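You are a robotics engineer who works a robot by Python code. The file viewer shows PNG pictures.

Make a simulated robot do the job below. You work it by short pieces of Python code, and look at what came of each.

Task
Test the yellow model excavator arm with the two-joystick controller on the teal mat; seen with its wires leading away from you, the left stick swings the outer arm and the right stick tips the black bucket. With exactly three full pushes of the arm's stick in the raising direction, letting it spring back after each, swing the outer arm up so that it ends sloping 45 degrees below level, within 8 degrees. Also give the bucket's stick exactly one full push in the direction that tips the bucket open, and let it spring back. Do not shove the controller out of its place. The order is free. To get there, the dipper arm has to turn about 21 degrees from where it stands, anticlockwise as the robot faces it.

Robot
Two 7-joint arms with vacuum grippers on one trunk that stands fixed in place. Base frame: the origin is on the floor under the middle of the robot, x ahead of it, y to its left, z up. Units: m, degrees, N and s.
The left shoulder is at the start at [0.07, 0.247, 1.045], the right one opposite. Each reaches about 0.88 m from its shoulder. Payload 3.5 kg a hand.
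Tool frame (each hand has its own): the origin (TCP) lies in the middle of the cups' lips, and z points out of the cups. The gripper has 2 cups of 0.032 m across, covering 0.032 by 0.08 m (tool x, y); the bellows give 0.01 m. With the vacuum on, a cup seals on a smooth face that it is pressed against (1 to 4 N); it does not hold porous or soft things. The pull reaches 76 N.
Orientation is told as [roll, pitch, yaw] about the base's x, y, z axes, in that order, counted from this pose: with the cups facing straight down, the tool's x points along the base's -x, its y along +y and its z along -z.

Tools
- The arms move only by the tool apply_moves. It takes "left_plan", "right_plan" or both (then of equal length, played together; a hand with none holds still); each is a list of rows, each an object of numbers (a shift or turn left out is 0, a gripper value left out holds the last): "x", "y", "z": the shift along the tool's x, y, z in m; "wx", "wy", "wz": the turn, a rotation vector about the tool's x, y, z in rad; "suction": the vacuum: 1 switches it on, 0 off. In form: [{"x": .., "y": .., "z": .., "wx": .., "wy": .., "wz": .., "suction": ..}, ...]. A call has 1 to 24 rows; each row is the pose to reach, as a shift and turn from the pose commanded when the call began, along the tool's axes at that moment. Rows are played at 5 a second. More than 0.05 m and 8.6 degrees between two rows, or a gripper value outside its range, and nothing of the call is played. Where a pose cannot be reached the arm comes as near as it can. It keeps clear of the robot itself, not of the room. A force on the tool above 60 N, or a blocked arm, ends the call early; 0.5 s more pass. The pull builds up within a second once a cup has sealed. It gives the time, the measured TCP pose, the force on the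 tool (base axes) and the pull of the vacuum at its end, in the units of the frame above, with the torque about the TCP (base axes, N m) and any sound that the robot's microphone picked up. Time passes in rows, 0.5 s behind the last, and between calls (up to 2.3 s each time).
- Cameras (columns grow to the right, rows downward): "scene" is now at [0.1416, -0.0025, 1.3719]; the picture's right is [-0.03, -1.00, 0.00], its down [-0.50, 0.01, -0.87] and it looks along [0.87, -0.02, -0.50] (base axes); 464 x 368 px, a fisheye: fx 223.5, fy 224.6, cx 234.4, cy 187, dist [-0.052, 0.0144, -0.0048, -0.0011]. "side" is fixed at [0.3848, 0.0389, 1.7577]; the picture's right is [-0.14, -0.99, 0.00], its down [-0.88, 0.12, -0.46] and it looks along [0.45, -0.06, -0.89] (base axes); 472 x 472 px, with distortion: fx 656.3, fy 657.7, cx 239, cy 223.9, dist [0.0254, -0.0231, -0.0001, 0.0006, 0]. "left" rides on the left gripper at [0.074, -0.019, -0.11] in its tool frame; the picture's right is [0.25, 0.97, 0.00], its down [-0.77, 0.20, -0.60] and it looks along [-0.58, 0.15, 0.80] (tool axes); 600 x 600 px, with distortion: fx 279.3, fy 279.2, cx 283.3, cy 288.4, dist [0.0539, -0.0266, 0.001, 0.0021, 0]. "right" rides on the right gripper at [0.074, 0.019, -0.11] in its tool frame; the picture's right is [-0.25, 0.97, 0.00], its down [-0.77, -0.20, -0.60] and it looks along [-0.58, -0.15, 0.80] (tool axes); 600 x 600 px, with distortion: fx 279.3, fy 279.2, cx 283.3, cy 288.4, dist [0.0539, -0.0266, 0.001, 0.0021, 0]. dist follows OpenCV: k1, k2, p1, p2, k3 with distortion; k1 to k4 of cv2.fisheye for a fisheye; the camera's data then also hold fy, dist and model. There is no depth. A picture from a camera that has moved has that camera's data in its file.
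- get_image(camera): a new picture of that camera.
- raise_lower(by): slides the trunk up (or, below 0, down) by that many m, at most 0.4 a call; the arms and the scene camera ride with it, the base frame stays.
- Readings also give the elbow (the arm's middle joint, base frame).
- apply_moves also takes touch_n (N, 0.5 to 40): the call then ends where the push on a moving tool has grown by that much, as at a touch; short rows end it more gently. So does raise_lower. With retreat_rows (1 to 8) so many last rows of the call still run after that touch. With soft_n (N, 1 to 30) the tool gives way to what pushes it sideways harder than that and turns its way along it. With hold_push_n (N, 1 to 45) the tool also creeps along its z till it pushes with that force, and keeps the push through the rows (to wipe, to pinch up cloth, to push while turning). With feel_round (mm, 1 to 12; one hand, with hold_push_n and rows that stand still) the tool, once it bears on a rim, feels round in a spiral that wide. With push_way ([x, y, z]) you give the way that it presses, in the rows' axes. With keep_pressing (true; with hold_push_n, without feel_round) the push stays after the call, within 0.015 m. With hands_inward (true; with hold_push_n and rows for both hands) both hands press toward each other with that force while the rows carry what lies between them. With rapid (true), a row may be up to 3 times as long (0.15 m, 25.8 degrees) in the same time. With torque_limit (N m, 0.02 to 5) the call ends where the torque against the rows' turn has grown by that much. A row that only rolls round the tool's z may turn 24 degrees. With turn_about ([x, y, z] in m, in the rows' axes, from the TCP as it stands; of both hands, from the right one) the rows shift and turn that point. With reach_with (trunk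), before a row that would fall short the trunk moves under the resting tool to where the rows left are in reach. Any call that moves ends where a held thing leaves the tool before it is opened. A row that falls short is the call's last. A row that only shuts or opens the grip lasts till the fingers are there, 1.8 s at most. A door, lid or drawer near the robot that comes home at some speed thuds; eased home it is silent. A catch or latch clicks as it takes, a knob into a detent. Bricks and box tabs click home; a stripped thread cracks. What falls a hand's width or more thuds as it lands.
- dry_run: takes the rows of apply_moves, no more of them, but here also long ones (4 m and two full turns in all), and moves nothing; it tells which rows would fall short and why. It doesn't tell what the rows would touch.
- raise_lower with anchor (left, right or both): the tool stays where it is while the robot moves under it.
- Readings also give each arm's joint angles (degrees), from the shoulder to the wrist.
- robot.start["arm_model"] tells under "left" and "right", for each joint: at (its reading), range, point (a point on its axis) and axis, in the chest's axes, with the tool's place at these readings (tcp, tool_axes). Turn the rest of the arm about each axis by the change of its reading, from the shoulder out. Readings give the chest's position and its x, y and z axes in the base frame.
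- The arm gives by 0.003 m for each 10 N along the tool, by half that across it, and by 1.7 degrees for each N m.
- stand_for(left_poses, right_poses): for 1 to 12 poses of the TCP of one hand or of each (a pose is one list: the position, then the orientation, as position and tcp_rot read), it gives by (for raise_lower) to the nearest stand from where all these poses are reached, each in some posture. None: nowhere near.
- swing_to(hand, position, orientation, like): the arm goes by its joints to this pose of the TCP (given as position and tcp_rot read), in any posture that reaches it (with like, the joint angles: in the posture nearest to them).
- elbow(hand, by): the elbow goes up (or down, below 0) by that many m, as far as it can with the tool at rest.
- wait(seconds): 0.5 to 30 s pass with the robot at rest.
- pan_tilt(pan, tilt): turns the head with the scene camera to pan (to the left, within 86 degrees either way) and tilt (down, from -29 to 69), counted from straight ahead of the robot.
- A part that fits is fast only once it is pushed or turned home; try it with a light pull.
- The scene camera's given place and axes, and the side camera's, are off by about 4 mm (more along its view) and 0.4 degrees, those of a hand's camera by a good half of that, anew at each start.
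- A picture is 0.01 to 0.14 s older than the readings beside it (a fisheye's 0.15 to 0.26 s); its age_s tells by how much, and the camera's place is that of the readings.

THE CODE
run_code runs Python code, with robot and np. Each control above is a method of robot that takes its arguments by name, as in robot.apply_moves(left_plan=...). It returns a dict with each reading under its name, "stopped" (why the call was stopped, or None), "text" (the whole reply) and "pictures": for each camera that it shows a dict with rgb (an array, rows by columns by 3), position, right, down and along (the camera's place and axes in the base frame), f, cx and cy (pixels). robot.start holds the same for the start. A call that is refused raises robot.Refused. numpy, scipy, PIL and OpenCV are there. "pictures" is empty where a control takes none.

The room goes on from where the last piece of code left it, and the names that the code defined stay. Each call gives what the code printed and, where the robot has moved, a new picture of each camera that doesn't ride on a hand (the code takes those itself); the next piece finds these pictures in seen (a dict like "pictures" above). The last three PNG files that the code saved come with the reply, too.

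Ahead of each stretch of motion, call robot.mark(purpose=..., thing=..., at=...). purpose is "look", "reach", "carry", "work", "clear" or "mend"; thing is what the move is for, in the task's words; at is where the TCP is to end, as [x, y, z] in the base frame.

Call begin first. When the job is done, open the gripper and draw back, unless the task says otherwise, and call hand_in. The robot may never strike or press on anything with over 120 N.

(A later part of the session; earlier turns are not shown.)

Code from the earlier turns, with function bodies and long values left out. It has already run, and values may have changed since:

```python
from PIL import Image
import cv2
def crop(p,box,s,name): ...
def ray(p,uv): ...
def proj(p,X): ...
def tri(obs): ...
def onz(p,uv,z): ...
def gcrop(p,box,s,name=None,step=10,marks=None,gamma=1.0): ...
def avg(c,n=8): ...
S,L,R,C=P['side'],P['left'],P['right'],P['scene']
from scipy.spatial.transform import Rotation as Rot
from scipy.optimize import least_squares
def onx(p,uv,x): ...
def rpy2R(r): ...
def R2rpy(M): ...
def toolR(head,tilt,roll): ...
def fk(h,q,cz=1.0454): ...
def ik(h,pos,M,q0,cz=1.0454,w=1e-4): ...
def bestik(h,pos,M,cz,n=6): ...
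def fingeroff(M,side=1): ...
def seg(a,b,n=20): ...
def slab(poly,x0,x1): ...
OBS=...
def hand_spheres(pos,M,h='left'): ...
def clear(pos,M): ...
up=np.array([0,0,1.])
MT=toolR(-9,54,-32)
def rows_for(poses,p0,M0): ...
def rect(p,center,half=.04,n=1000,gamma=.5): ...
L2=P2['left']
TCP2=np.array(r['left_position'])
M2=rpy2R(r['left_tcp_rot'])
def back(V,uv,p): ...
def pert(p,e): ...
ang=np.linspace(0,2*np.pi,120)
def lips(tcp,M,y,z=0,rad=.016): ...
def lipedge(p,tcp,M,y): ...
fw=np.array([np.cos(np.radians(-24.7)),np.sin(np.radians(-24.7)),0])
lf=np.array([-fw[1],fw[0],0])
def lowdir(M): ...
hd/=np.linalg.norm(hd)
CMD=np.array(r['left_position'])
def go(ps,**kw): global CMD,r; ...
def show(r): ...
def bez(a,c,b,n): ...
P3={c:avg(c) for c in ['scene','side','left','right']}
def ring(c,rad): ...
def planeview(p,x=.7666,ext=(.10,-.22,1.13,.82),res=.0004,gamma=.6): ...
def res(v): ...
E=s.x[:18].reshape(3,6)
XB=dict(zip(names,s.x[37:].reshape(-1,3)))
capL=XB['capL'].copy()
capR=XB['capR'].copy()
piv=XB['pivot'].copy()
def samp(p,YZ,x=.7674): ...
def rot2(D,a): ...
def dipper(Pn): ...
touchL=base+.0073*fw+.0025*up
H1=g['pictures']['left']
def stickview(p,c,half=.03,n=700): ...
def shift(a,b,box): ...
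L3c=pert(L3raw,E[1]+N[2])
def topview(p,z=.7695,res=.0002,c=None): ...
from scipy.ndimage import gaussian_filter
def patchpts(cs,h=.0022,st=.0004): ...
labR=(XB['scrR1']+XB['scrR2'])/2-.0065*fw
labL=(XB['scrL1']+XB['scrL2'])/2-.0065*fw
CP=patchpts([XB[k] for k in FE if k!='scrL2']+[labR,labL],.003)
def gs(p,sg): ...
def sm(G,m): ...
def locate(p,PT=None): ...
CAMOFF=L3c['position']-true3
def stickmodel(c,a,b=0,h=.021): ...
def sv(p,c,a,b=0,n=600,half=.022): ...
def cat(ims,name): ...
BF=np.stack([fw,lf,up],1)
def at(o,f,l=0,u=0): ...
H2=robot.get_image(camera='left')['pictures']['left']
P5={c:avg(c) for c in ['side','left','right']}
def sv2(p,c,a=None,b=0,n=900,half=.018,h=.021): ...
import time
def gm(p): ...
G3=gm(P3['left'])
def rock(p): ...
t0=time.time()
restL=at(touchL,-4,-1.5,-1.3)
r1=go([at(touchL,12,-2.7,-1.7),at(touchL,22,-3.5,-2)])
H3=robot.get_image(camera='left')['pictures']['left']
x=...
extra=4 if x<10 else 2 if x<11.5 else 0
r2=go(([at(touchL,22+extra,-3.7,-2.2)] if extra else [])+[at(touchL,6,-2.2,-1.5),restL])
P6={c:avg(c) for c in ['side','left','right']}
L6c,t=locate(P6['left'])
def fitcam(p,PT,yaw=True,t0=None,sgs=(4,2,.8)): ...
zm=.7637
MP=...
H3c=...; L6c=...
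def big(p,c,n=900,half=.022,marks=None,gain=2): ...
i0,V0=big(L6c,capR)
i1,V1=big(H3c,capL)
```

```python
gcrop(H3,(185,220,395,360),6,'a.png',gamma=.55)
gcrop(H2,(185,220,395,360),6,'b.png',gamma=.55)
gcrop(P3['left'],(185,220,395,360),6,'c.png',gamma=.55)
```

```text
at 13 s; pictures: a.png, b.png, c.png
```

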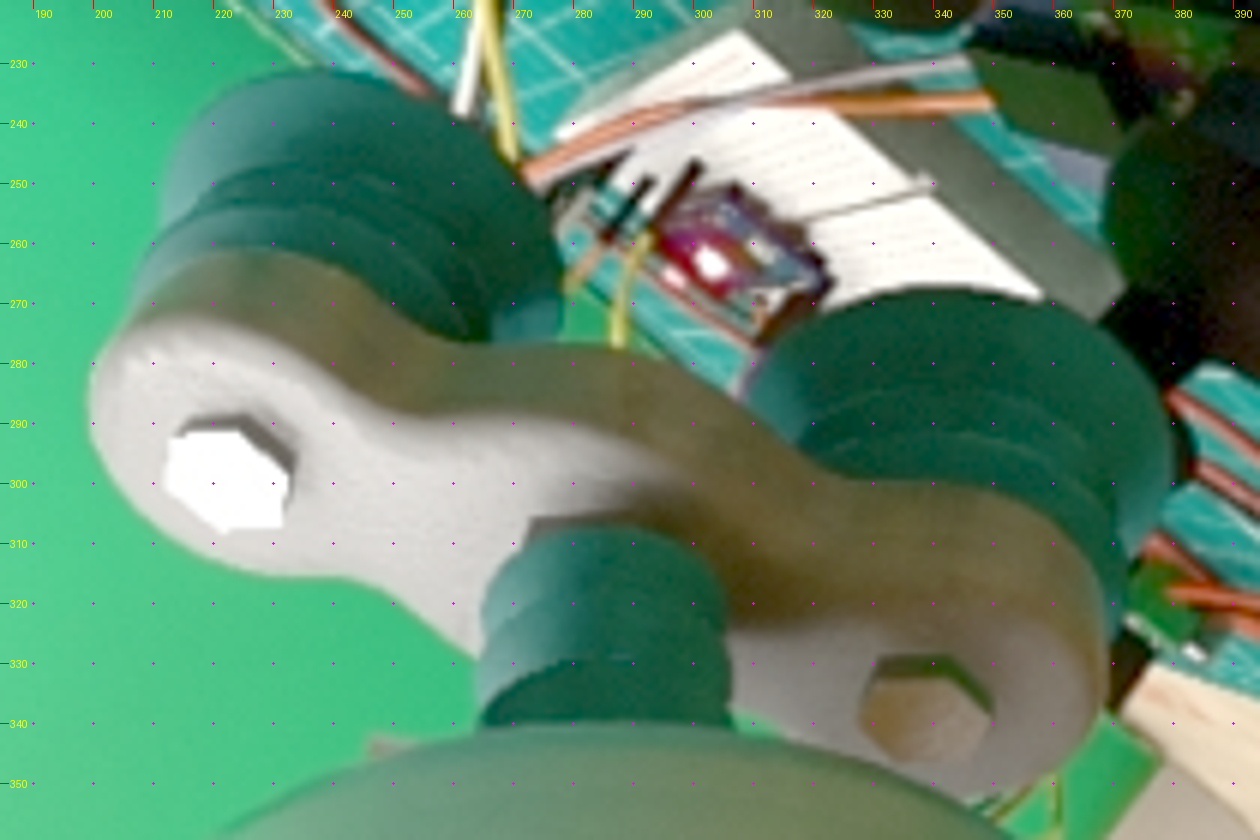

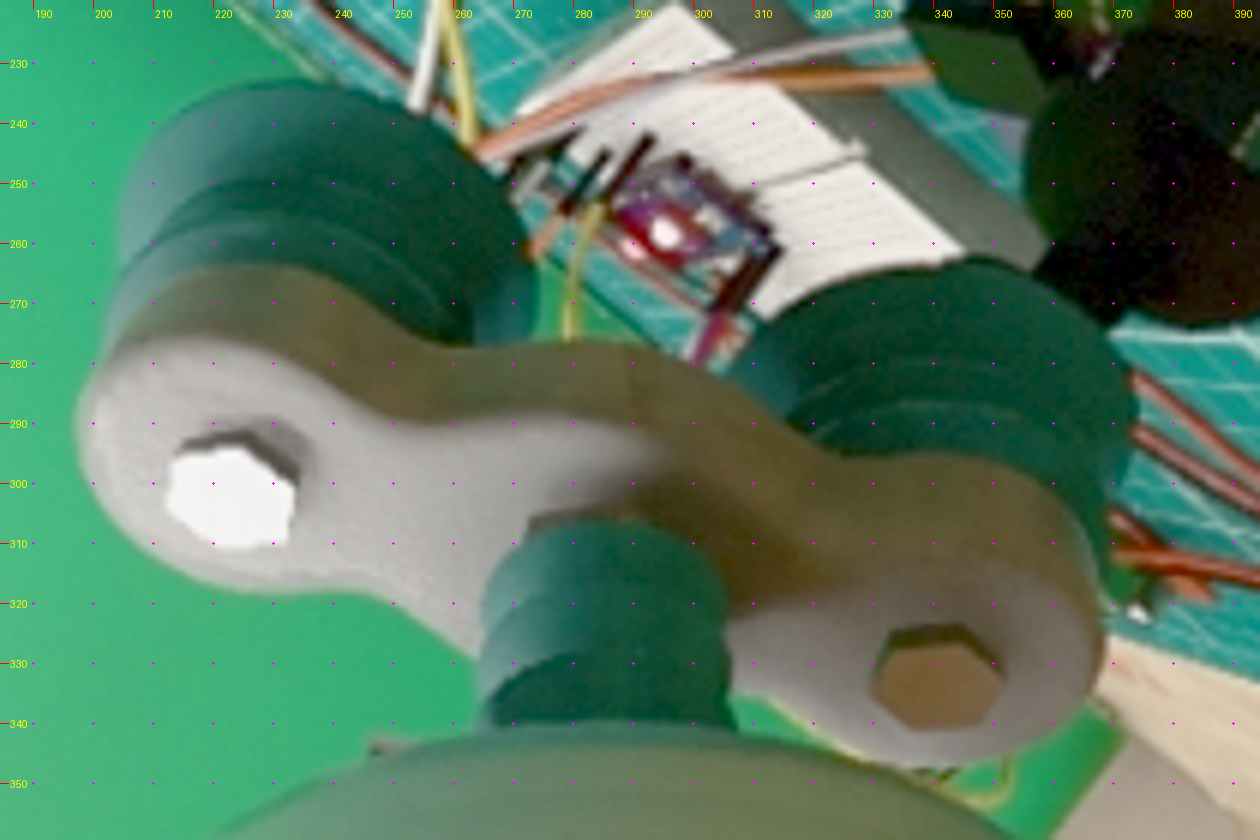

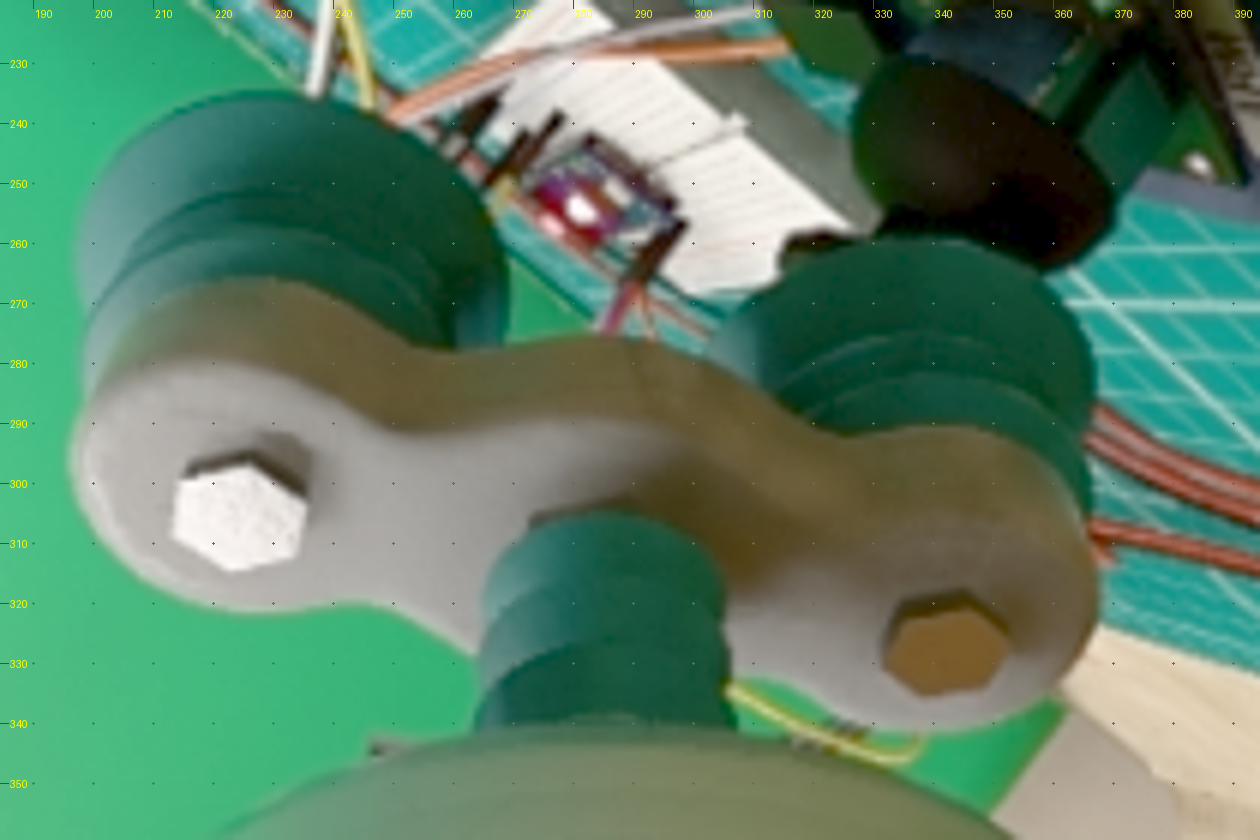

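```python
def c6(l): return np.array([(185+x/6-.5,220+y/6-.5) for x,y in l])
ED={'P3':dict(b=c6([(239,518),(946,651)]),e0=c6([(76,255),(95,180),(150,120),(260,90),(390,120),(470,190),(510,290)]),e1=c6([(715,335),(770,280),(920,236),(1050,280),(1085,335),(1097,400)])),
'H2':dict(b=c6([(231,497),(937,685)]),e0=c6([(117,230),(135,165),(190,108),(290,80),(420,108),(478,160),(535,280)]),e1=c6([(735,370),(790,305),(880,266),(1040,285),(1110,335),(1138,415)])),
'H3':dict(b=c6([(227,481),(926,717)]),e0=c6([(160,205),(180,140),(235,90),(320,68),(440,100),(525,185),(563,295)]),e1=c6([(750,385),(800,325),(930,286),(1040,302),(1140,365),(1175,455),(1150,535)]))}
qc=pert(L2,E[1]);QT=dict(qc);QT['position']=M2.T@(qc['position']-TCP2)
for k in ('right','down','along'):QT[k]=M2.T@qc[k]
def platefit(d,zb,zp,v):
    Rm=Rot.from_rotvec(np.radians([v[0],v[1],0])).as_matrix();pv=np.array([0,0,zp]);T=lambda X:(np.array(X)-pv)@Rm.T+pv+[0,0,-v[2]*1e-3]
    o=[(proj(QT,T([[0,-.024,zb],[0,.024,zb]]))-d['b']).ravel()]
    for y,k in((-.024,'e0'),(.024,'e1')):
        c=T([0,y,-.0003]);n=Rm[:,2]
        for uv in d[k]:
            a,dd=ray(QT,uv);x=a+dd*((c-a)@n)/(dd@n);o.append([(np.linalg.norm(x-c)-.0164)/.0005])
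    return np.concatenate(o)
s=least_squares(lambda v:np.concatenate([platefit(ED[k],v[0]*1e-3,v[1]*1e-3,v[2+3*i:5+3*i]) for i,k in enumerate(ED)]),[-26,-25]+[0]*9)
print(s.x[:2],s.x[2:].reshape(3,3),np.sqrt(np.mean(s.fun**2)));PF=s.x
# stick silhouette
def prof(g): return np.array([(0,g[0]),(6,g[0]*.7+.15),(g[1],.5),(g[1],-.5),(5,g[2]),(g[3],g[2]-.3),(g[3],g[4]),(7,g[5]),(10,g[6]),(11.8,g[7]),(g[8],g[9])])*1e-3
def sil(V,c,g,a,b,h):
    Rm=Rot.from_rotvec(np.radians(a)*lf-np.radians(b)*fw).as_matrix();pv=c-h*up;an=np.linspace(0,2*np.pi,40)
    rings=[proj(V,(c+np.c_[rr*np.cos(an),rr*np.sin(an),0*an+z]-pv)@Rm.T+pv) for rr,z in prof(g)]
    return [cv2.convexHull(np.vstack([u,w]).astype(np.float32)) for u,w in zip(rings[:-1],rings[1:])]
def sd(H,pt): return np.array([max(cv2.pointPolygonTest(h,(float(x),float(y)),True) for h in H) for x,y in pt])
pR=[(450,124),(350,138),(270,183),(234,240),(280,300),(330,330),(358,350),(300,372),(240,425),(200,500),(188,575),(225,632),(320,672),(430,686),(560,676),(650,640),(706,565),(690,480),(640,405),(580,368),(532,350),(590,315),(655,240),(620,180),(540,135)]
pL=[(345,180),(365,228),(440,272),(435,340),(400,366),(330,373),(255,420),(218,510),(262,570),(330,607),(390,632),(470,641),(560,646),(640,648),(722,570),(690,480),(640,425),(590,385),(602,325)]
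pL2=[(397,215),(385,255),(300,272),(210,330),(150,450),(185,530),(280,588),(390,602),(520,615),(770,480),(730,370),(660,310),(598,280),(603,215)]
H2c,_=fitcam(H2,CP);_,V2=sv2(H2c,capL,0);H2old,_=locate(H2);_,V2o=sv2(H2old,capL,0)
pL2=[proj(V2,np.add(*[m*w for m,w in zip(ray(H2c,back(V2o,uv,H2old)),(1,.12))]))[0] for uv in pL2]
g0=np.array([1.5,10,-4,4,-8,-9,-11.5,-14.5,12.5,-17.2])
def f(v):
    g=v[:10];dc=v[15:17]*1e-3;d=np.r_[dc,0]
    return np.r_[sd(sil(V0,capR+d,g,0,0,.022),pR)/4,sd(sil(V1,capL+d,g,v[10],v[11],v[12]*1e-3),pL)/4,sd(sil(V2,capL+d,g,v[13],v[14],v[12]*1e-3),pL2)/5,(g-g0)/1.,v[15:17]/.3]
s=least_squares(f,np.r_[g0,14,-1,22,8,-1,.1,.1],diff_step=None,jac=lambda v:np.stack([(f(v+.05*e)-f(v-.05*e))/.1 for e in np.eye(17)],1))
print(s.x.round(2),np.sqrt(np.mean(s.fun**2)),np.sqrt(np.diag(np.linalg.inv(s.jac.T@s.jac)))[10:15]);SG=s.x
im=np.array(big(H3c,capL)[0]);cv2.polylines(im,[h.astype(np.int32) for h in sil(V1,capL+np.r_[SG[15:17]*1e-3,0],SG[:10],SG[10],SG[11],SG[12]*1e-3)],True,(255,0,0),1);Image.fromarray(im).save('a.png')
```

```text
[-26.6147 -21.1423] [[ -0.0832   1.7222   0.5586]
 [ -6.1626   2.9565   1.2239]
 [-11.3442   4.6652   1.8652]] 0.4893643854556581
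[  1.5   10.03  -4.08   4.01  -8.69 -10.11 -11.29 -13.67  12.82 -17.54  12.59  -1.09  23.96   6.21  -2.29  -0.17   0.17] 1.3620483069266223 [0.4934 0.5123 0.7425 0.4736 0.5837]
at 13 s; pictures: a.png
```

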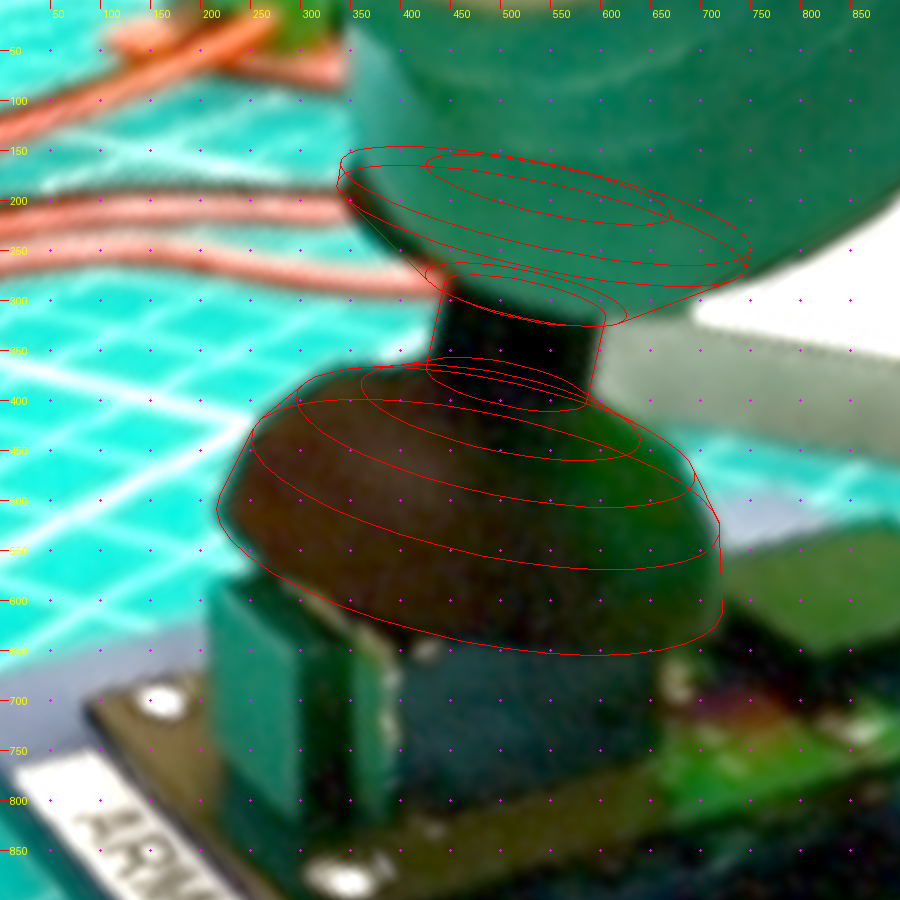

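```python
print(r1['text'])
def toolpose(q):
    Bq=np.stack([q['right'],q['down'],q['along']],1);Bt=np.stack([QT['right'],QT['down'],QT['along']],1)
    M=Bq@np.linalg.inv(Bt);return q['position']-M@QT['position'],M
for nm,q,v,(a,b) in [('H2',H2c,PF[5:8],SG[13:15]),('H3',H3c,PF[8:11],SG[10:12])]:
    tcp,M=toolpose(q);Rm=Rot.from_rotvec(np.radians([v[0],v[1],0])).as_matrix();pv=np.array([0,0,PF[1]*1e-3])
    c=tcp+M@(Rm@(np.array([0,.024,0])-pv)+pv+[0,0,-v[2]*1e-3]);n=M@Rm[:,2];Sw=tcp+M@(pv+[0,0,-v[2]*1e-3])
    Rs=Rot.from_rotvec(np.radians(a)*lf-np.radians(b)*fw).as_matrix();Pv=capL-.024*up
    X=np.vstack([(capL+np.c_[rr*np.cos(ang),rr*np.sin(ang),0*ang+z]-Pv)@Rs.T+Pv for rr,z in prof(SG[:10])[:5]])
    d=(X-c)@n;i=d.argmin();K=X[i]
    e=-up-n*(-up@n);e/=np.linalg.norm(e)
    print(nm,'normal',(n@BF).round(2),'gap mm',round(d[i]*1e3,2),'radial on face',round(np.linalg.norm(K-c-d[i]*n)*1e3,1),'contact vs pivot',((K-Pv)@BF*1e3).round(1),'lip low',((c+.016*e-Pv)@BF*1e3).round(1),'cup centre',((c-Pv)@BF*1e3).round(1),'K in tool from swivel',(M.T@(K-Sw)*1e3).round(1),'tcp',((tcp-Pv)@BF*1e3).round(1))
print((touchL-(capL-.024*up))@BF*1e3,'\n',BF.T@MT)
```

```text
clock: 11.7
left_position: [0.8441, 0.0215, 0.8181]
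left_tcp_rot: [-35.9, -43.1, 37.6]
left_force: [-1.7, -0.6, 0.6]
left_torque: [0.03, 0.02, 0.02]
left_pull: 0.0
left_joint angles: [108.9, -8.7, 34.9, 45.5, 25.9, -4.3, 10.2]
left_elbow: [0.4108, 0.1755, 1.0358]
right_position: [0.4968, -0.1632, 1.1085]
right_tcp_rot: [0.0, 0.0, 0.0]
right_force: [0.1, 0.5, 0.4]
right_torque: [-0.05, 0.01, 0.02]
right_pull: 0.0
right_joint angles: [166.4, -2.2, 20.2, 79.4, 41.7, -86.1, -21.5]
right_elbow: [0.1833, -0.2252, 1.285]
left joints allow a turn about the tool's z of: [110.0, -270.0]
trunk travel left (down, up): [-0.441, 0.399]
chest position: [0.0004, -0.0001, 0.9457]
chest axes: [[1.0, 0.0001, 0.0], [-0.0001, 1.0, -0.0001], [0.0, 0.0001, 1.0]]
head pan, tilt: [-1.6, 30.0]
H2 normal [ 0.7   0.27 -0.67] gap mm -0.93 radial on face 14.4 contact vs pivot [-6.9 -4.  25.3] lip low [-6.2 -8.  23. ] cup centre [ 3.8 -4.1 34.9] K in tool from swivel [11.1 36.1 15.9] tcp [ 21.2 -21.7  44.5]
H3 normal [ 0.61  0.33 -0.72] gap mm -1.77 radial on face 15.3 contact vs pivot [-3.7 -4.4 25.8] lip low [ -0.8 -10.4  23.1] cup centre [ 9.3 -5.  34.2] K in tool from swivel [10.9 38.9 11.1] tcp [ 30.7 -21.9  42.9]
[ 11.741  -18.7206  43.6842] 
 [[-0.3365 -0.5293  0.7788]
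 [-0.645   0.7321  0.2189]
 [-0.6861 -0.4287 -0.5878]]
at 13 s; pictures: none, as the robot has not moved
```

```python
import copy
OBS0=copy.deepcopy(OBS)
def setdip(a):
    for k in('dipper','bucket'):
        OBS[k]=OBS0[k].copy();OBS[k][:,1:]=rot2(OBS0[k][:,1:]-piv[1:],a)+piv[1:]
setdip(10.1)
print('lamp',tri([(C,(302,142)),(S,(433,37))]))
def ctrlframe(d):
    Rz=Rot.from_euler('z',d[3],degrees=True).as_matrix();o=capL+BF@np.r_[d[:2],0]*1e-3
    return o-.024*up,o+Rz@(capR-capL)-.024*up,Rz@BF
PvL,PvR,BC=ctrlframe([2.85,1.1,0,-2.2])
SW=np.array([0,0,-.0211]);KA=1150.;KS=.31;KQ=.127
def kc(rad): return np.array([0,.024,-.0005])+MT.T@lowdir(MT)*rad
def handfor(a,ratio,lim,rad=.009,Bc=None,kq=KQ):
    Bc=BC if Bc is None else Bc
    Kq=Bc.T@(-.010*hd)+[0,0,.0245];Kq=Rot.from_rotvec([0,np.radians(a),0]).apply(Kq)
    Ff=kq*np.radians(a)/(Kq[2]+Kq[0]*ratio);Fu=-ratio*Ff;Fl=Kq[1]*Fu/Kq[2]
    F=-MT.T@Bc@np.array([Ff,Fl,Fu]);w=np.zeros(3)
    for i in range(30):
        rr=Rot.from_rotvec(w).apply(kc(rad)-SW);t=np.cross(rr,F)/KS;w=.5*w+.5*np.r_[np.clip(t[:2],-np.radians(lim),np.radians(lim)),0]
    K=rr+SW+[0,0,F[2]/KA]
    return (Kq-Bc.T@MT@K)*1e3,np.array([Ff,Fl,Fu]),np.degrees(w[:2])
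T0=handfor(0,1,15)[0];print('touch',T0)
for a,ra,lim in [(6.5,.3,30),(6.5,1,30),(12.6,0,30),(12.6,.5,30),(12.6,1,30),(12.6,1.5,30),(12.6,1.5,12),(20,1.5,12),(20,1.5,20),(25,1,12),(25,1.5,12),(25,2.5,12),(25,1.5,15),(25,1.5,20),(25,1.5,30)]:
    h,F,w=handfor(a,ra,lim);print(a,ra,lim,(h-T0).round(1),F.round(1),w.round(1),clear(PvR+BC@h*1e-3,MT))
print('push 1 was',np.array([30.7,-21.9,42.9])-handfor(0,1,15,.0135)[0],'nudge',np.array([21.2,-21.7,44.5])-handfor(0,1,15,.0135,BF)[0])
```

```text
lamp (array([ 0.9559, -0.2951,  1.1035]), [array([-0.,  0.]), array([ 0.1, -0. ])])
touch [  9.2723 -18.3936  41.7764]
6.5 0.3 30 [ 5.9 -0.   0.1] [ 0.6  0.  -0.2] [-4.1  1.1] {'boom': 0.073, 'boomface': 0.09, 'dipper': 0.056, 'bucket': 0.029, 'vice': 0.098, 'table': 0.028}
6.5 1 30 [ 7.3 -0.2 -0.5] [ 0.8  0.1 -0.8] [-6.2  0.8] {'boom': 0.073, 'boomface': 0.09, 'dipper': 0.055, 'bucket': 0.028, 'vice': 0.098, 'table': 0.028}
12.6 0 30 [10.5  0.1  0.3] [ 1.1 -0.   0. ] [-6.6  2.3] {'boom': 0.07, 'boomface': 0.088, 'dipper': 0.053, 'bucket': 0.027, 'vice': 0.098, 'table': 0.029}
12.6 0.5 30 [11.7 -0.1 -0.3] [ 1.2  0.1 -0.6] [-8.3  1.9] {'boom': 0.07, 'boomface': 0.088, 'dipper': 0.052, 'bucket': 0.026, 'vice': 0.098, 'table': 0.028}
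12.6 1 30 [13.2 -0.2 -1.1] [ 1.3  0.1 -1.3] [-10.6   1.6] {'boom': 0.07, 'boomface': 0.088, 'dipper': 0.052, 'bucket': 0.025, 'vice': 0.098, 'table': 0.027}
12.6 1.5 30 [15.3 -0.2 -2.1] [ 1.4  0.2 -2.1] [-13.6   1.5] {'boom': 0.069, 'boomface': 0.088, 'dipper': 0.051, 'bucket': 0.025, 'vice': 0.098, 'table': 0.026}
12.6 1.5 12 [14.4 -0.2 -1.8] [ 1.4  0.2 -2.1] [-12.    1.3] {'boom': 0.07, 'boomface': 0.088, 'dipper': 0.052, 'bucket': 0.025, 'vice': 0.098, 'table': 0.026}
20 1.5 12 [18.3  0.1 -1.7] [ 1.7  0.3 -2.6] [-12.    1.8] {'boom': 0.067, 'boomface': 0.086, 'dipper': 0.049, 'bucket': 0.023, 'vice': 0.097, 'table': 0.026}
20 1.5 20 [21.6  0.1 -3.1] [ 1.7  0.3 -2.6] [-17.6   2.5] {'boom': 0.066, 'boomface': 0.085, 'dipper': 0.048, 'bucket': 0.022, 'vice': 0.097, 'table': 0.025}
25 1 12 [20.6  0.3 -1.6] [ 2.   0.2 -2. ] [-12.    2.8] {'boom': 0.066, 'boomface': 0.085, 'dipper': 0.047, 'bucket': 0.023, 'vice': 0.097, 'table': 0.027}
25 1.5 12 [20.8  0.2 -1.9] [ 1.9  0.3 -2.9] [-12.   2.] {'boom': 0.066, 'boomface': 0.085, 'dipper': 0.048, 'bucket': 0.022, 'vice': 0.097, 'table': 0.026}
25 2.5 12 [21.1 -0.  -2.6] [ 1.8  0.5 -4.5] [-12.    0.2] {'boom': 0.066, 'boomface': 0.085, 'dipper': 0.048, 'bucket': 0.022, 'vice': 0.097, 'table': 0.026}
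25 1.5 15 [22.6  0.2 -2.6] [ 1.9  0.3 -2.9] [-15.    2.4] {'boom': 0.065, 'boomface': 0.085, 'dipper': 0.047, 'bucket': 0.022, 'vice': 0.097, 'table': 0.026}
25 1.5 20 [25.3  0.4 -3.8] [ 1.9  0.3 -2.9] [-19.8   3.1] {'boom': 0.065, 'boomface': 0.084, 'dipper': 0.046, 'bucket': 0.021, 'vice': 0.097, 'table': 0.024}
25 1.5 30 [25.3  0.4 -3.8] [ 1.9  0.3 -2.9] [-19.8   3.1] {'boom': 0.065, 'boomface': 0.084, 'dipper': 0.046, 'bucket': 0.021, 'vice': 0.097, 'table': 0.024}
push 1 was [18.9107 -4.3194 -2.517 ] nudge [10.0943 -3.6798 -0.917 ]
at 13 s; pictures: none, as the robot has not moved
```

```python
a=robot.get_image(camera='left')['pictures']['left'];print(rock(P6['left']),rock(a))
w=robot.wait(seconds=.5);print(w['clock'],w['left_force'],w['left_torque'],w['left_position'])
b=robot.get_image(camera='left')['pictures']['left'];print(rock(b))
P7={c:avg(c) for c in ['side','left','right']};print(dipper(P7))
cat([gcrop(x,(185,220,395,360),3,gamma=.55,step=20) for x in (P6['left'],a,b)],'a.png')
```

```text
(np.float64(-4.0), np.float64(0.0), [(np.int64(0), np.int64(-3), 0.9305427670478821), (np.int64(1), np.int64(3), 0.9314188361167908)]) (np.float64(-4.0), np.float64(0.0), [(np.int64(0), np.int64(-3), 0.9265673756599426), (np.int64(1), np.int64(3), 0.9310957789421082)])
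13.4 [0.6, 0.2, 0.0] [-0.01, 0.01, -0.01] [0.824, 0.0348, 0.8185]
(np.float64(1.3333333333333333), np.float64(0.0), [(np.int64(0), np.int64(1), 0.9634170532226562), (np.int64(0), np.int64(-1), 0.9736499786376953)])
{'right': 9.9, 'side': 10.2}
at 13 s; pictures: scene, side, a.png
```

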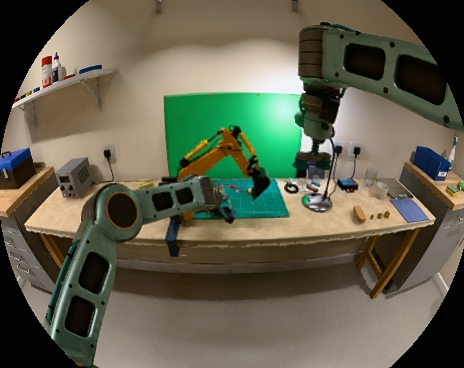

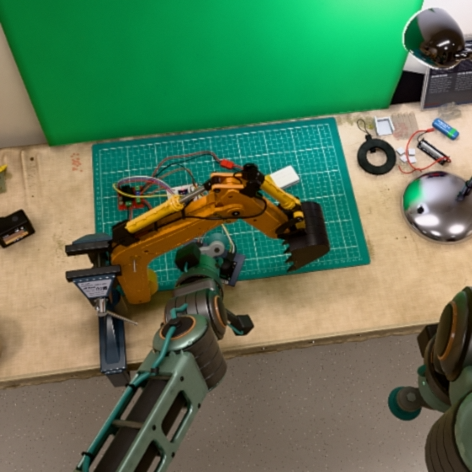

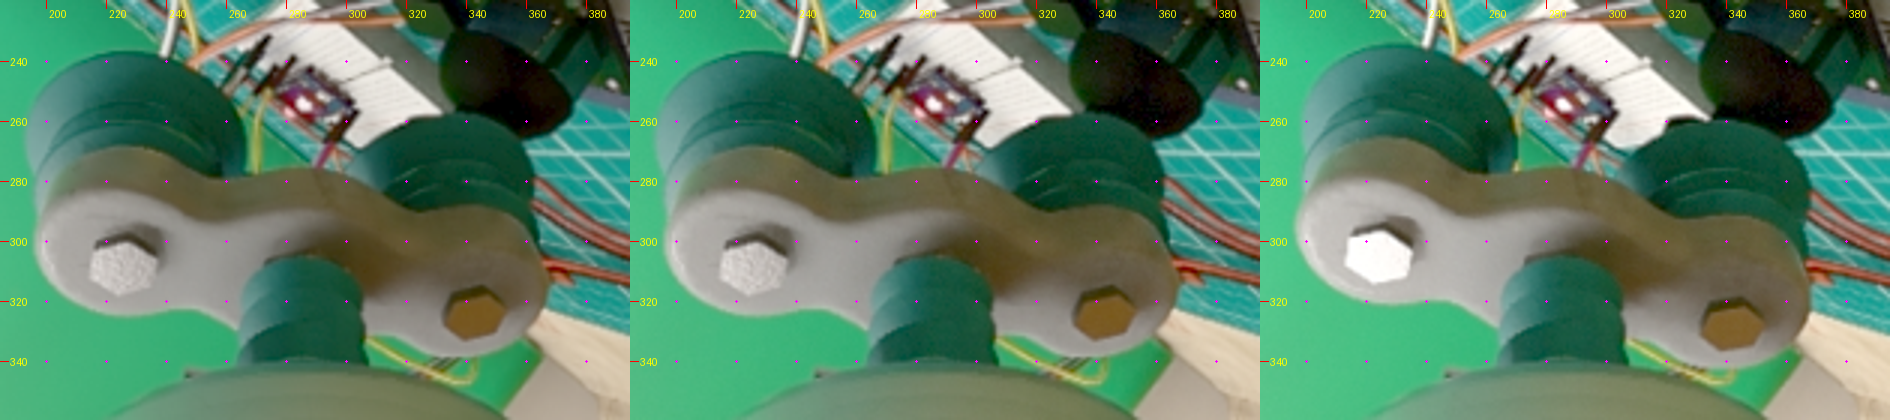

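```python
L7c,tc=fitcam(P7['left'],CP,t0=[-2,-1,0,2]);tcp,Mq=toolpose(L7c)
cur=(tcp-(capL-.024*up))@BF*1e3
print(tc,cur,QT['position'])
BIAS=CMD-(PvL+BC@cur*1e-3);print('bias',BIAS@BC*1e3)
def PL(f,l=0,u=0): return PvL+BC@(T0+[f,l,u])*1e-3+BIAS
def PR(f,l=0,u=0): return PvR+BC@(T0+[f,l,u])*1e-3+BIAS
tgt=PR(-4)
ps=bez(CMD,(CMD+tgt)/2-.014*fw,tgt,7)
print([((p-PL(0))@BC*1e3).round(1) for p in ps],robot.dry_run(left_plan=rows_for([(p,MT) for p in ps+[PR(28,0,-4)]],CMD,MT))['text'])
robot.mark(purpose='reach',thing="the bucket's stick (right stick) of the controller",at=[float(v) for v in tgt])
show(go(ps))
P8={c:avg(c) for c in ['side','left','right']}
gcrop(P8['left'],(180,100,600,420),3,'a.png',gamma=.55,step=20)
```

```text
[-2.1165 -0.8151 -0.4021  2.1882] [  6.1255 -20.7361  43.9376] [ 0.0735 -0.0194 -0.1088]
bias [-0.4197 -0.381  -1.5534]
[array([-4.6, -5.4,  2. ]), array([ -7.7, -13.2,   1.6]), array([-10.1, -23.8,   1.1]), array([-10.2, -35.3,   0.5]), array([ -8.1, -45.8,  -0.1]), array([ -5.2, -53.4,  -0.5]), array([ -3.7, -56.3,  -0.6])] every row is in reach
t 15.1 pos [0.7979, -0.0145, 0.8159] err mm [-0.1 -0.1  1.9] [-36.0, -43.2, 37.6] F [0.5, -0.5, -0.2] [-0.01, 0.0, 0.01] stop None []
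at 15 s; pictures: scene, side, a.png
```

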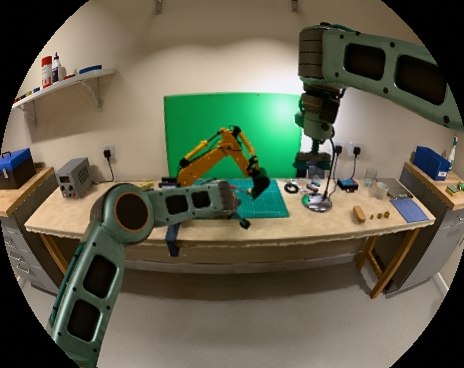

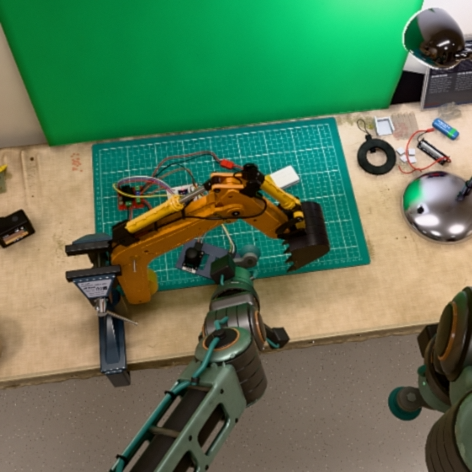

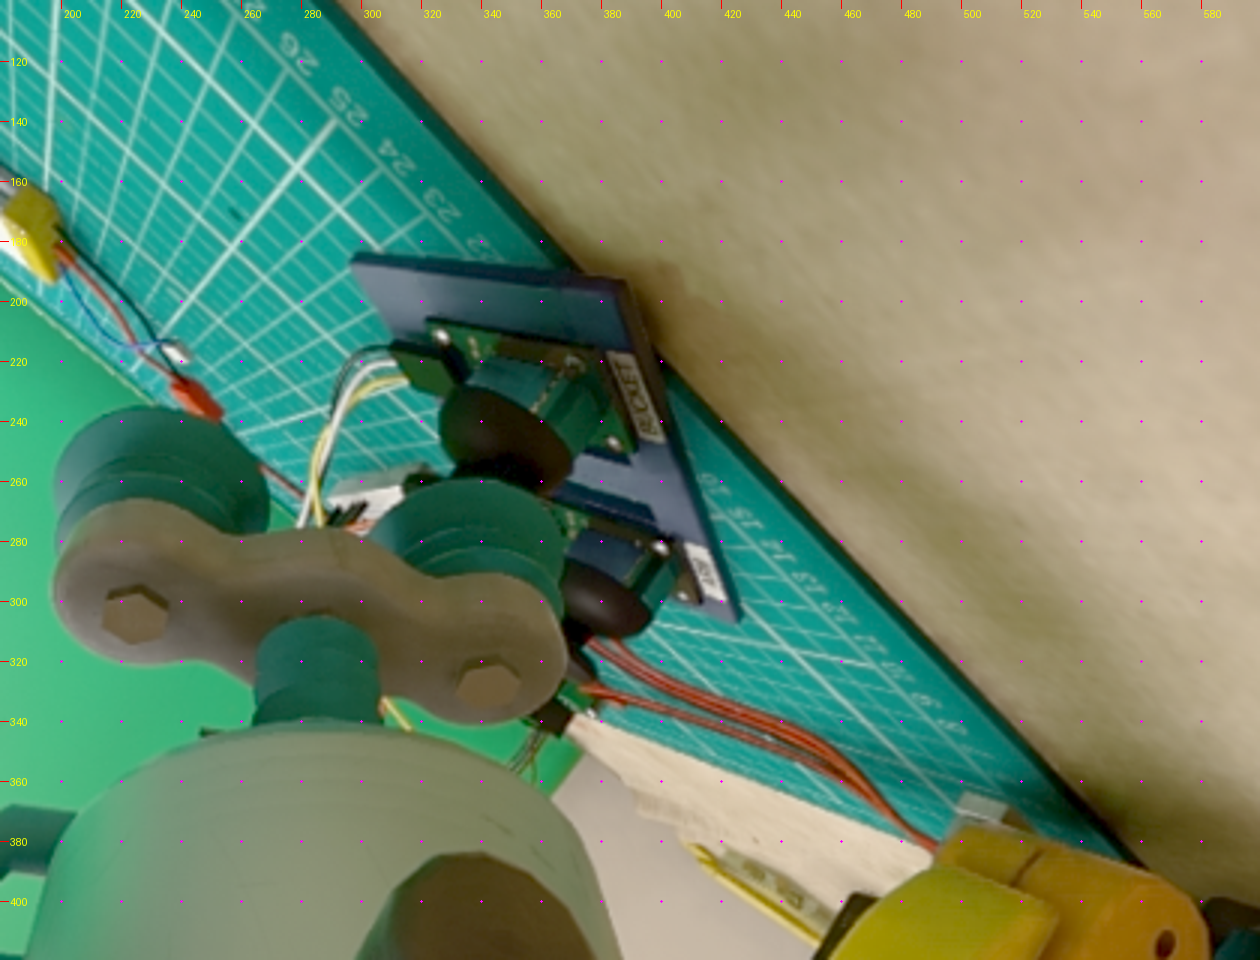

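```python
def pnp(p,o):
    q0=pert(p,E[1])
    def mk(t):
        Rz=Rot.from_euler('z',t[3],degrees=True).as_matrix();q=dict(q0)
        q['position']=Rz@(q0['position']-capL)+capL+BF@t[:3]*1e-3
        for k in ('right','down','along'): q[k]=Rz@q0[k]
        return q
    s=least_squares(lambda t:np.concatenate([proj(mk(t),XB[k])[0]-uv for k,uv in o.items()]),[-2,-1,.1,2])
    return mk(s.x),s.x,s.fun
L8c,t,f=pnp(P8['left'],{'scrR3':(326.5,211.5),'scrR2':(371,220.5),'scrR1':(384,247),'scrL2':(399.5,282),'scrL1':(407,298),'farR':(296,187),'nearL':(423.3,307)})
cur=(toolpose(L8c)[0]-(capR-.024*up))@BF*1e3-T0;print(t,f.round(1),cur)
BIAS=BIAS+.7*BC@(np.array([-4,0,0])-cur)*1e-3;print(BIAS@BC*1e3)
LOG=[]
def snap(tag,rr):
    d=dict(tag=tag,t=rr['clock'],F=np.array(rr['left_force'])@BC,T=rr['left_torque'],pos=np.array(rr['left_position']),text=rr['text'],cmd=CMD.copy())
    for c in('left','side'): d[c]=robot.get_image(camera=c)['pictures'][c]
    LOG.append(d);print(tag,d['t'],d['F'].round(1),d['T'],rr['stopped']);return d
robot.mark(purpose='work',thing="the bucket's stick: one push in the direction that tips the bucket open",at=[float(v) for v in PR(16,0,-2.3)])
snap('B9',go([PR(1),PR(5.5,0,-.4),PR(8,0,-.7),PR(9,0,-.8)]))
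d=snap('B9w',robot.wait(seconds=.5))
sh=shift(P8['side'],d['side'],(278,240,335,275));print(sh)
if sh[0]>.4:
    snap('B16',go([PR(11.5,0,-1.3),PR(14,0,-1.9),PR(16,0,-2.3)]))
    snap('B16w',robot.wait(seconds=.6))
else:
    snap('back',go([PR(3,0,-.3),PR(-4)]))
cat([gcrop(d['left'],(290,175,480,360),3,gamma=.5,step=20) for d in LOG[-3:]],'a.png')
cat([gcrop(p,(240,170,370,290),3,gamma=.6,step=20) for p in [P8['side']]+[d['side'] for d in LOG]],'b.png')
```

```text
[-3.0417 -1.7033  0.8529  2.5623] [ 0.3 -0.1  0.9 -0.3 -0.1 -0.1 -1.4 -0.4 -0.4 -0.  -0.6  0.7  1.1  0.2] [-4.4906 -0.4119  1.1793]
[-0.0762 -0.0926 -2.3789]
B9 16.3 [-0.2  0.1  0.3] [0.0, 0.01, 0.02] None
B9w 16.8 [-0.7 -0.5  0.2] [-0.01, 0.03, -0.01] None
[ 0.094  -0.0248]
back 17.8 [-0.2  0.6 -0.1] [0.0, -0.03, -0.02] None
at 18 s; pictures: scene, side, a.png, b.png
```

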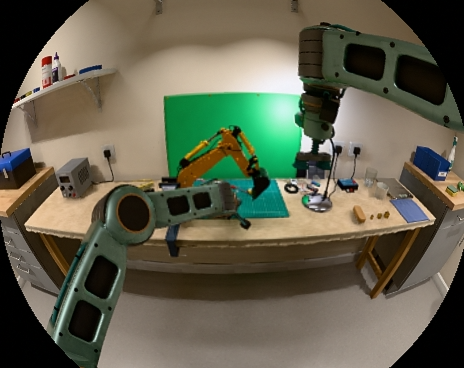

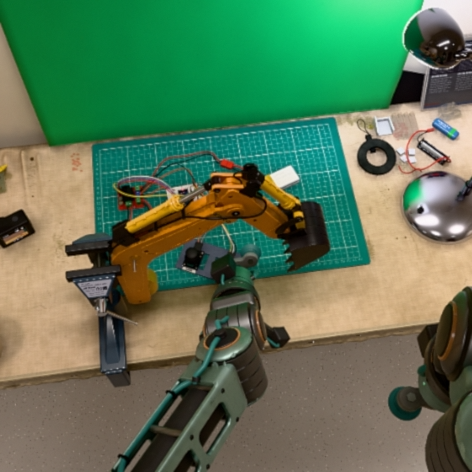

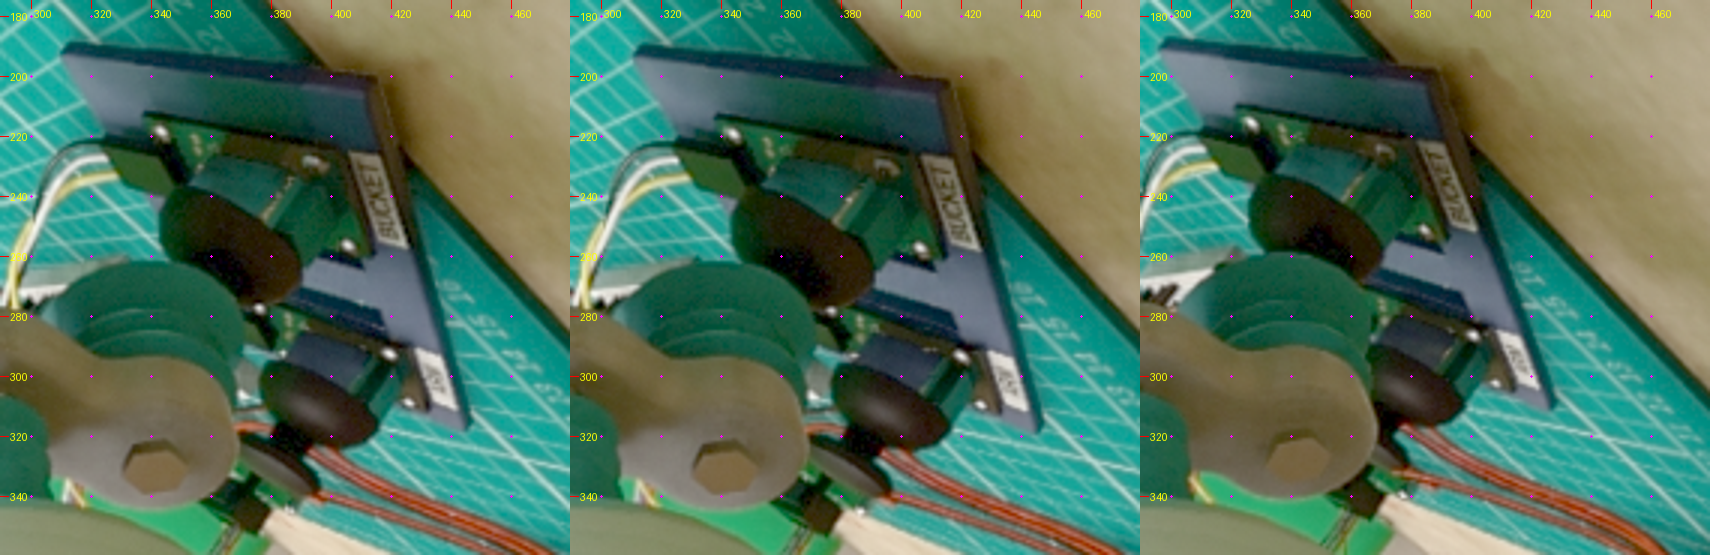

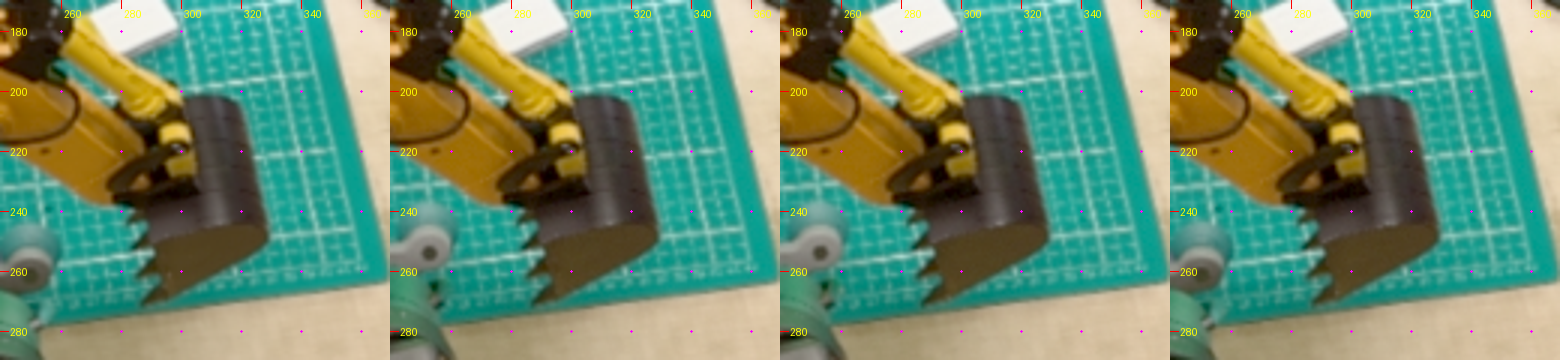

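```python
P9={c:avg(c,16) for c in ['side','left','right']}
for bx in [(278,240,335,275),(280,245,305,273),(60,230,120,290),(215,165,265,235)]: print(bx,shift(P7['side'],P8['side'],bx),shift(P8['side'],P9['side'],bx))
CP2=patchpts([XB[k] for k in ['nearL','nearR','farR','scrL1','scrL2','scrR1','scrR3']]+[labR,labL],.003)
def fitcam2(p,ref,PT,t0=None,sgs=(3,1.5,.8),yawprior=None):
    q0=pert(p,E[1]);t=np.zeros(4)+.01 if t0 is None else np.array(t0,float)
    def mk(t):
        Rz=Rot.from_euler('z',t[3],degrees=True).as_matrix();q=dict(q0)
        q['position']=Rz@(q0['position']-capL)+capL+BF@t[:3]*1e-3
        for k in ('right','down','along'): q[k]=Rz@q0[k]
        return q
    for sg in sgs:
        G0=gs(ref,sg);G=gs(p,sg);T=[sm(G0,proj(ref,x)) for x in PT]
        def f(t):
            q=mk(t);return np.concatenate([sm(G,proj(q,x))-tt for x,tt in zip(PT,T)])
        t=least_squares(f,t,loss='soft_l1',f_scale=.5,jac='3-point').x
    return mk(t),t
for d in LOG:
    d['c'],t=fitcam2(d['left'],L8c,CP2,[-3,-1.7,.8,2.5]);print(d['tag'],t,(toolpose(d['c'])[0]-(capR-.024*up))@BF*1e3-T0,rock(d['left']))
DC=np.r_[SG[15:17]*1e-3,0]
def outline(q,c,a,b,n=600,gain=2):
    im,V=big(q,c,n=n,half=.02,gain=gain);im=np.array(im);m=np.zeros((n,n),np.uint8)
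    for h in sil(V,c+DC,SG[:10],a,b,.024): cv2.fillConvexPoly(m,h.astype(np.int32),1)
    cs,_=cv2.findContours(m,cv2.RETR_EXTERNAL,cv2.CHAIN_APPROX_NONE);cv2.drawContours(im,cs,-1,(255,0,0),1);return im
cat([outline(L8c,capR,0,0),outline(LOG[0]['c'],capR,7,0),outline(LOG[1]['c'],capR,10,0)],'a.png')
```

```text
(278, 240, 335, 275) [0.0166 0.0123] [ 0.1401 -0.0123]
(280, 245, 305, 273) [0.0092 0.0132] [0.1599 0.0332]
(60, 230, 120, 290) [-0.0033 -0.0019] [ 0.0001 -0.0007]
(215, 165, 265, 235) [0.0069 0.0056] [ 0.0046 -0.0218]
B9 [-3.9171 -1.3919 -0.1068  2.2916] [ 8.4793 -0.5204 -0.915 ] (np.float64(2.6666666666666665), np.float64(0.5555555555555556), [(np.int64(-1), np.int64(3), 0.8537219166755676), (np.int64(-1), np.int64(-1), 0.9081665873527527)])
B9w [-3.4529 -1.4351 -0.35    2.3399] [ 8.9809 -0.6851 -1.2042] (np.float64(3.3333333333333335), np.float64(0.2777777777777778), [(np.int64(-1), np.int64(3), 0.8458473086357117), (np.int64(-1), np.int64(-2), 0.9262251853942871)])
back [-2.9877 -1.3933 -0.2198  2.5431] [-2.8018 -0.4077 -1.3623] (np.float64(-1.3333333333333333), np.float64(0.0), [(np.int64(0), np.int64(-1), 0.678383469581604), (np.int64(0), np.int64(1), 0.7760841250419617)])
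at 18 s; pictures: a.png
```

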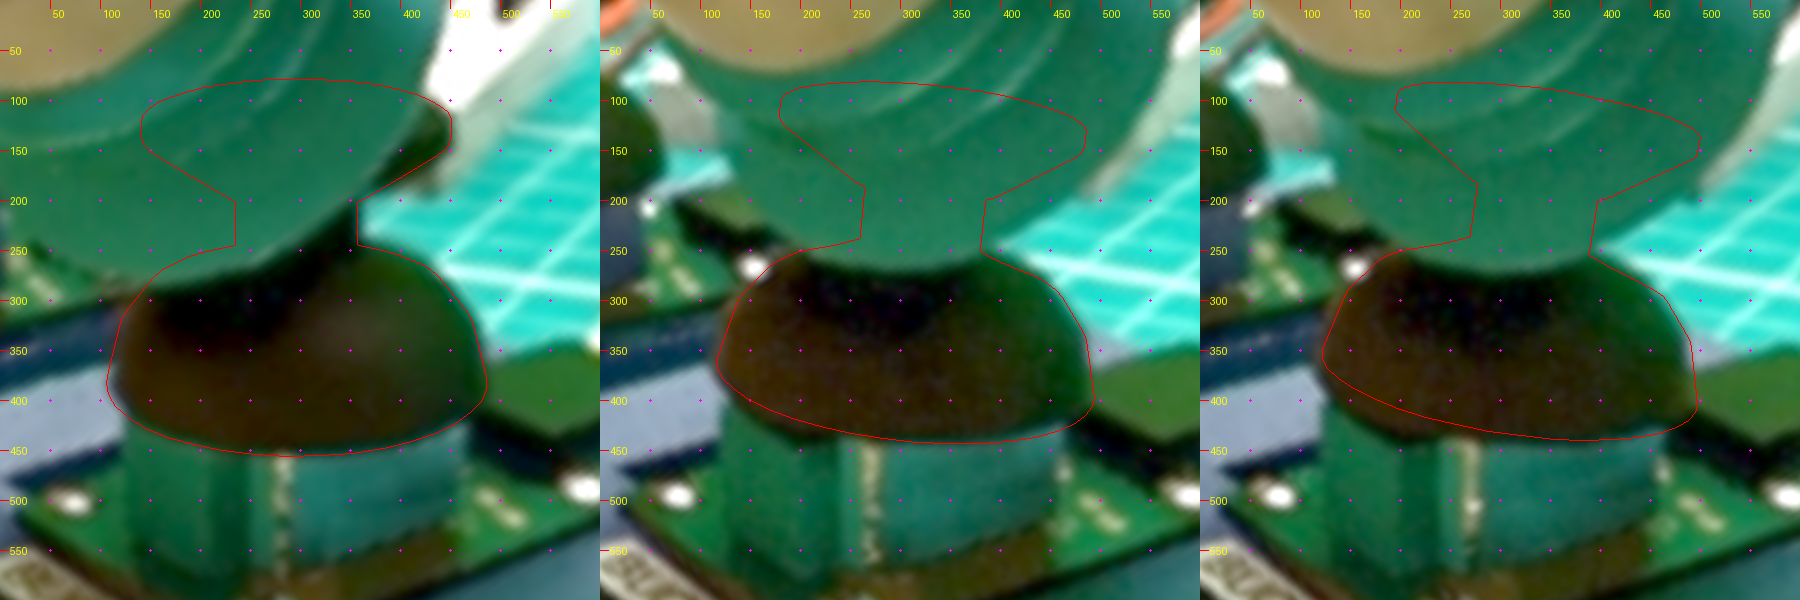

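```python
robot.mark(purpose='work',thing="the bucket's stick: one full push in the direction that tips the bucket open",at=[float(v) for v in PR(28,0,-3)])
n0=len(LOG)
d=snap('B13',go([PR(1,0,.5),PR(7,0,.2),PR(11,0,-.2),PR(13,0,-.4)]))
sh=shift(P9['side'],d['side'],(278,240,335,275));print(sh)
if sh[0]>.15:
    snap('B18',go([PR(15,0,-.8),PR(17,0,-1.2),PR(18,0,-1.4)]))
    snap('B18w',robot.wait(seconds=.5))
else:
    snap('back',go([PR(5,0,0),PR(-4)]))
```

```text
B13 18.8 [-0.2  0.6 -0.1] [0.02, 0.02, 0.0] None
[0.7936 0.0305]
B18 20.3 [-0.8  0.3  0.3] [0.01, -0.04, 0.0] None
B18w 20.8 [-0.2 -0.  -0.8] [0.03, 0.03, -0.01] None
at 21 s; pictures: scene, side
```

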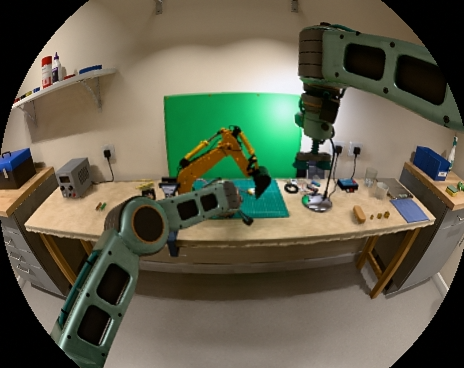

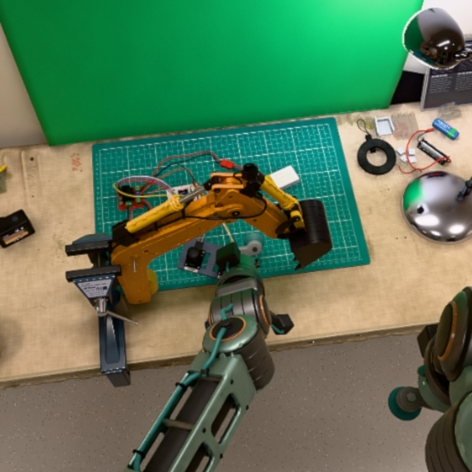

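```python
d=dict(tag='now',cmd=CMD.copy());
for c in('left','side'): d[c]=robot.get_image(camera=c)['pictures'][c]
LOG.append(d)
MP2=patchpts([np.array([x,y,zm]) for x,y in [(.789,-.03),(.789,-.042),(.81,-.05),(.788,.052),(.788,.065),(.79,.08),(.83,-.06),(.80,-.07)]],.006,.0006)
L8m=pert(P8['left'],E[1]);_,t8,_=pnp(P8['left'],{'scrR3':(326.5,211.5),'scrR2':(371,220.5),'scrR1':(384,247),'scrL2':(399.5,282),'scrL1':(407,298),'farR':(296,187),'nearL':(423.3,307)})
def ana(d,t0=[-3,-1.5,0,2.4]):
    d['c'],t=fitcam2(d['left'],L8c,CP2,t0);d['m'],tm=fitcam2(d['left'],L8m,MP2);d['tc']=t
    print(d['tag'],'ctrl moved',(tm-t+t8).round(1),'hand',((toolpose(d['c'])[0]-(capR-.024*up))@BF*1e3-T0).round(1),'rock',np.round(rock(d['left'])[:2],1))
for d in LOG[n0:]: ana(d)
cat([outline(d['c'],capR,a,0,n=480) for d,a in zip(LOG[n0:],(9,14,14,14))],'a.png')
cat([gcrop(d['side'],(240,150,380,290),3,gamma=.6,step=20) for d in LOG[n0:]],'b.png')
gcrop(LOG[-1]['left'],(185,170,485,370),5,'c.png',gamma=.5)
```

```text
B13 ctrl moved [ 0.3 -1.2  0.1  1.4] hand [10.9  0.5 -1.7] rock [5.3 0.6]
B18 ctrl moved [-1.1 -2.1  3.  -4.1] hand [23.7  4.5 -4.4] rock [4.  0.6]
B18w ctrl moved [-1.4 -2.6  3.1 -3.6] hand [23.4  4.3 -5. ] rock [4.  0.6]
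now ctrl moved [-1.3 -2.5  3.  -3.5] hand [23.2  4.1 -4.8] rock [4.  0.6]
at 21 s; pictures: a.png, b.png, c.png
```

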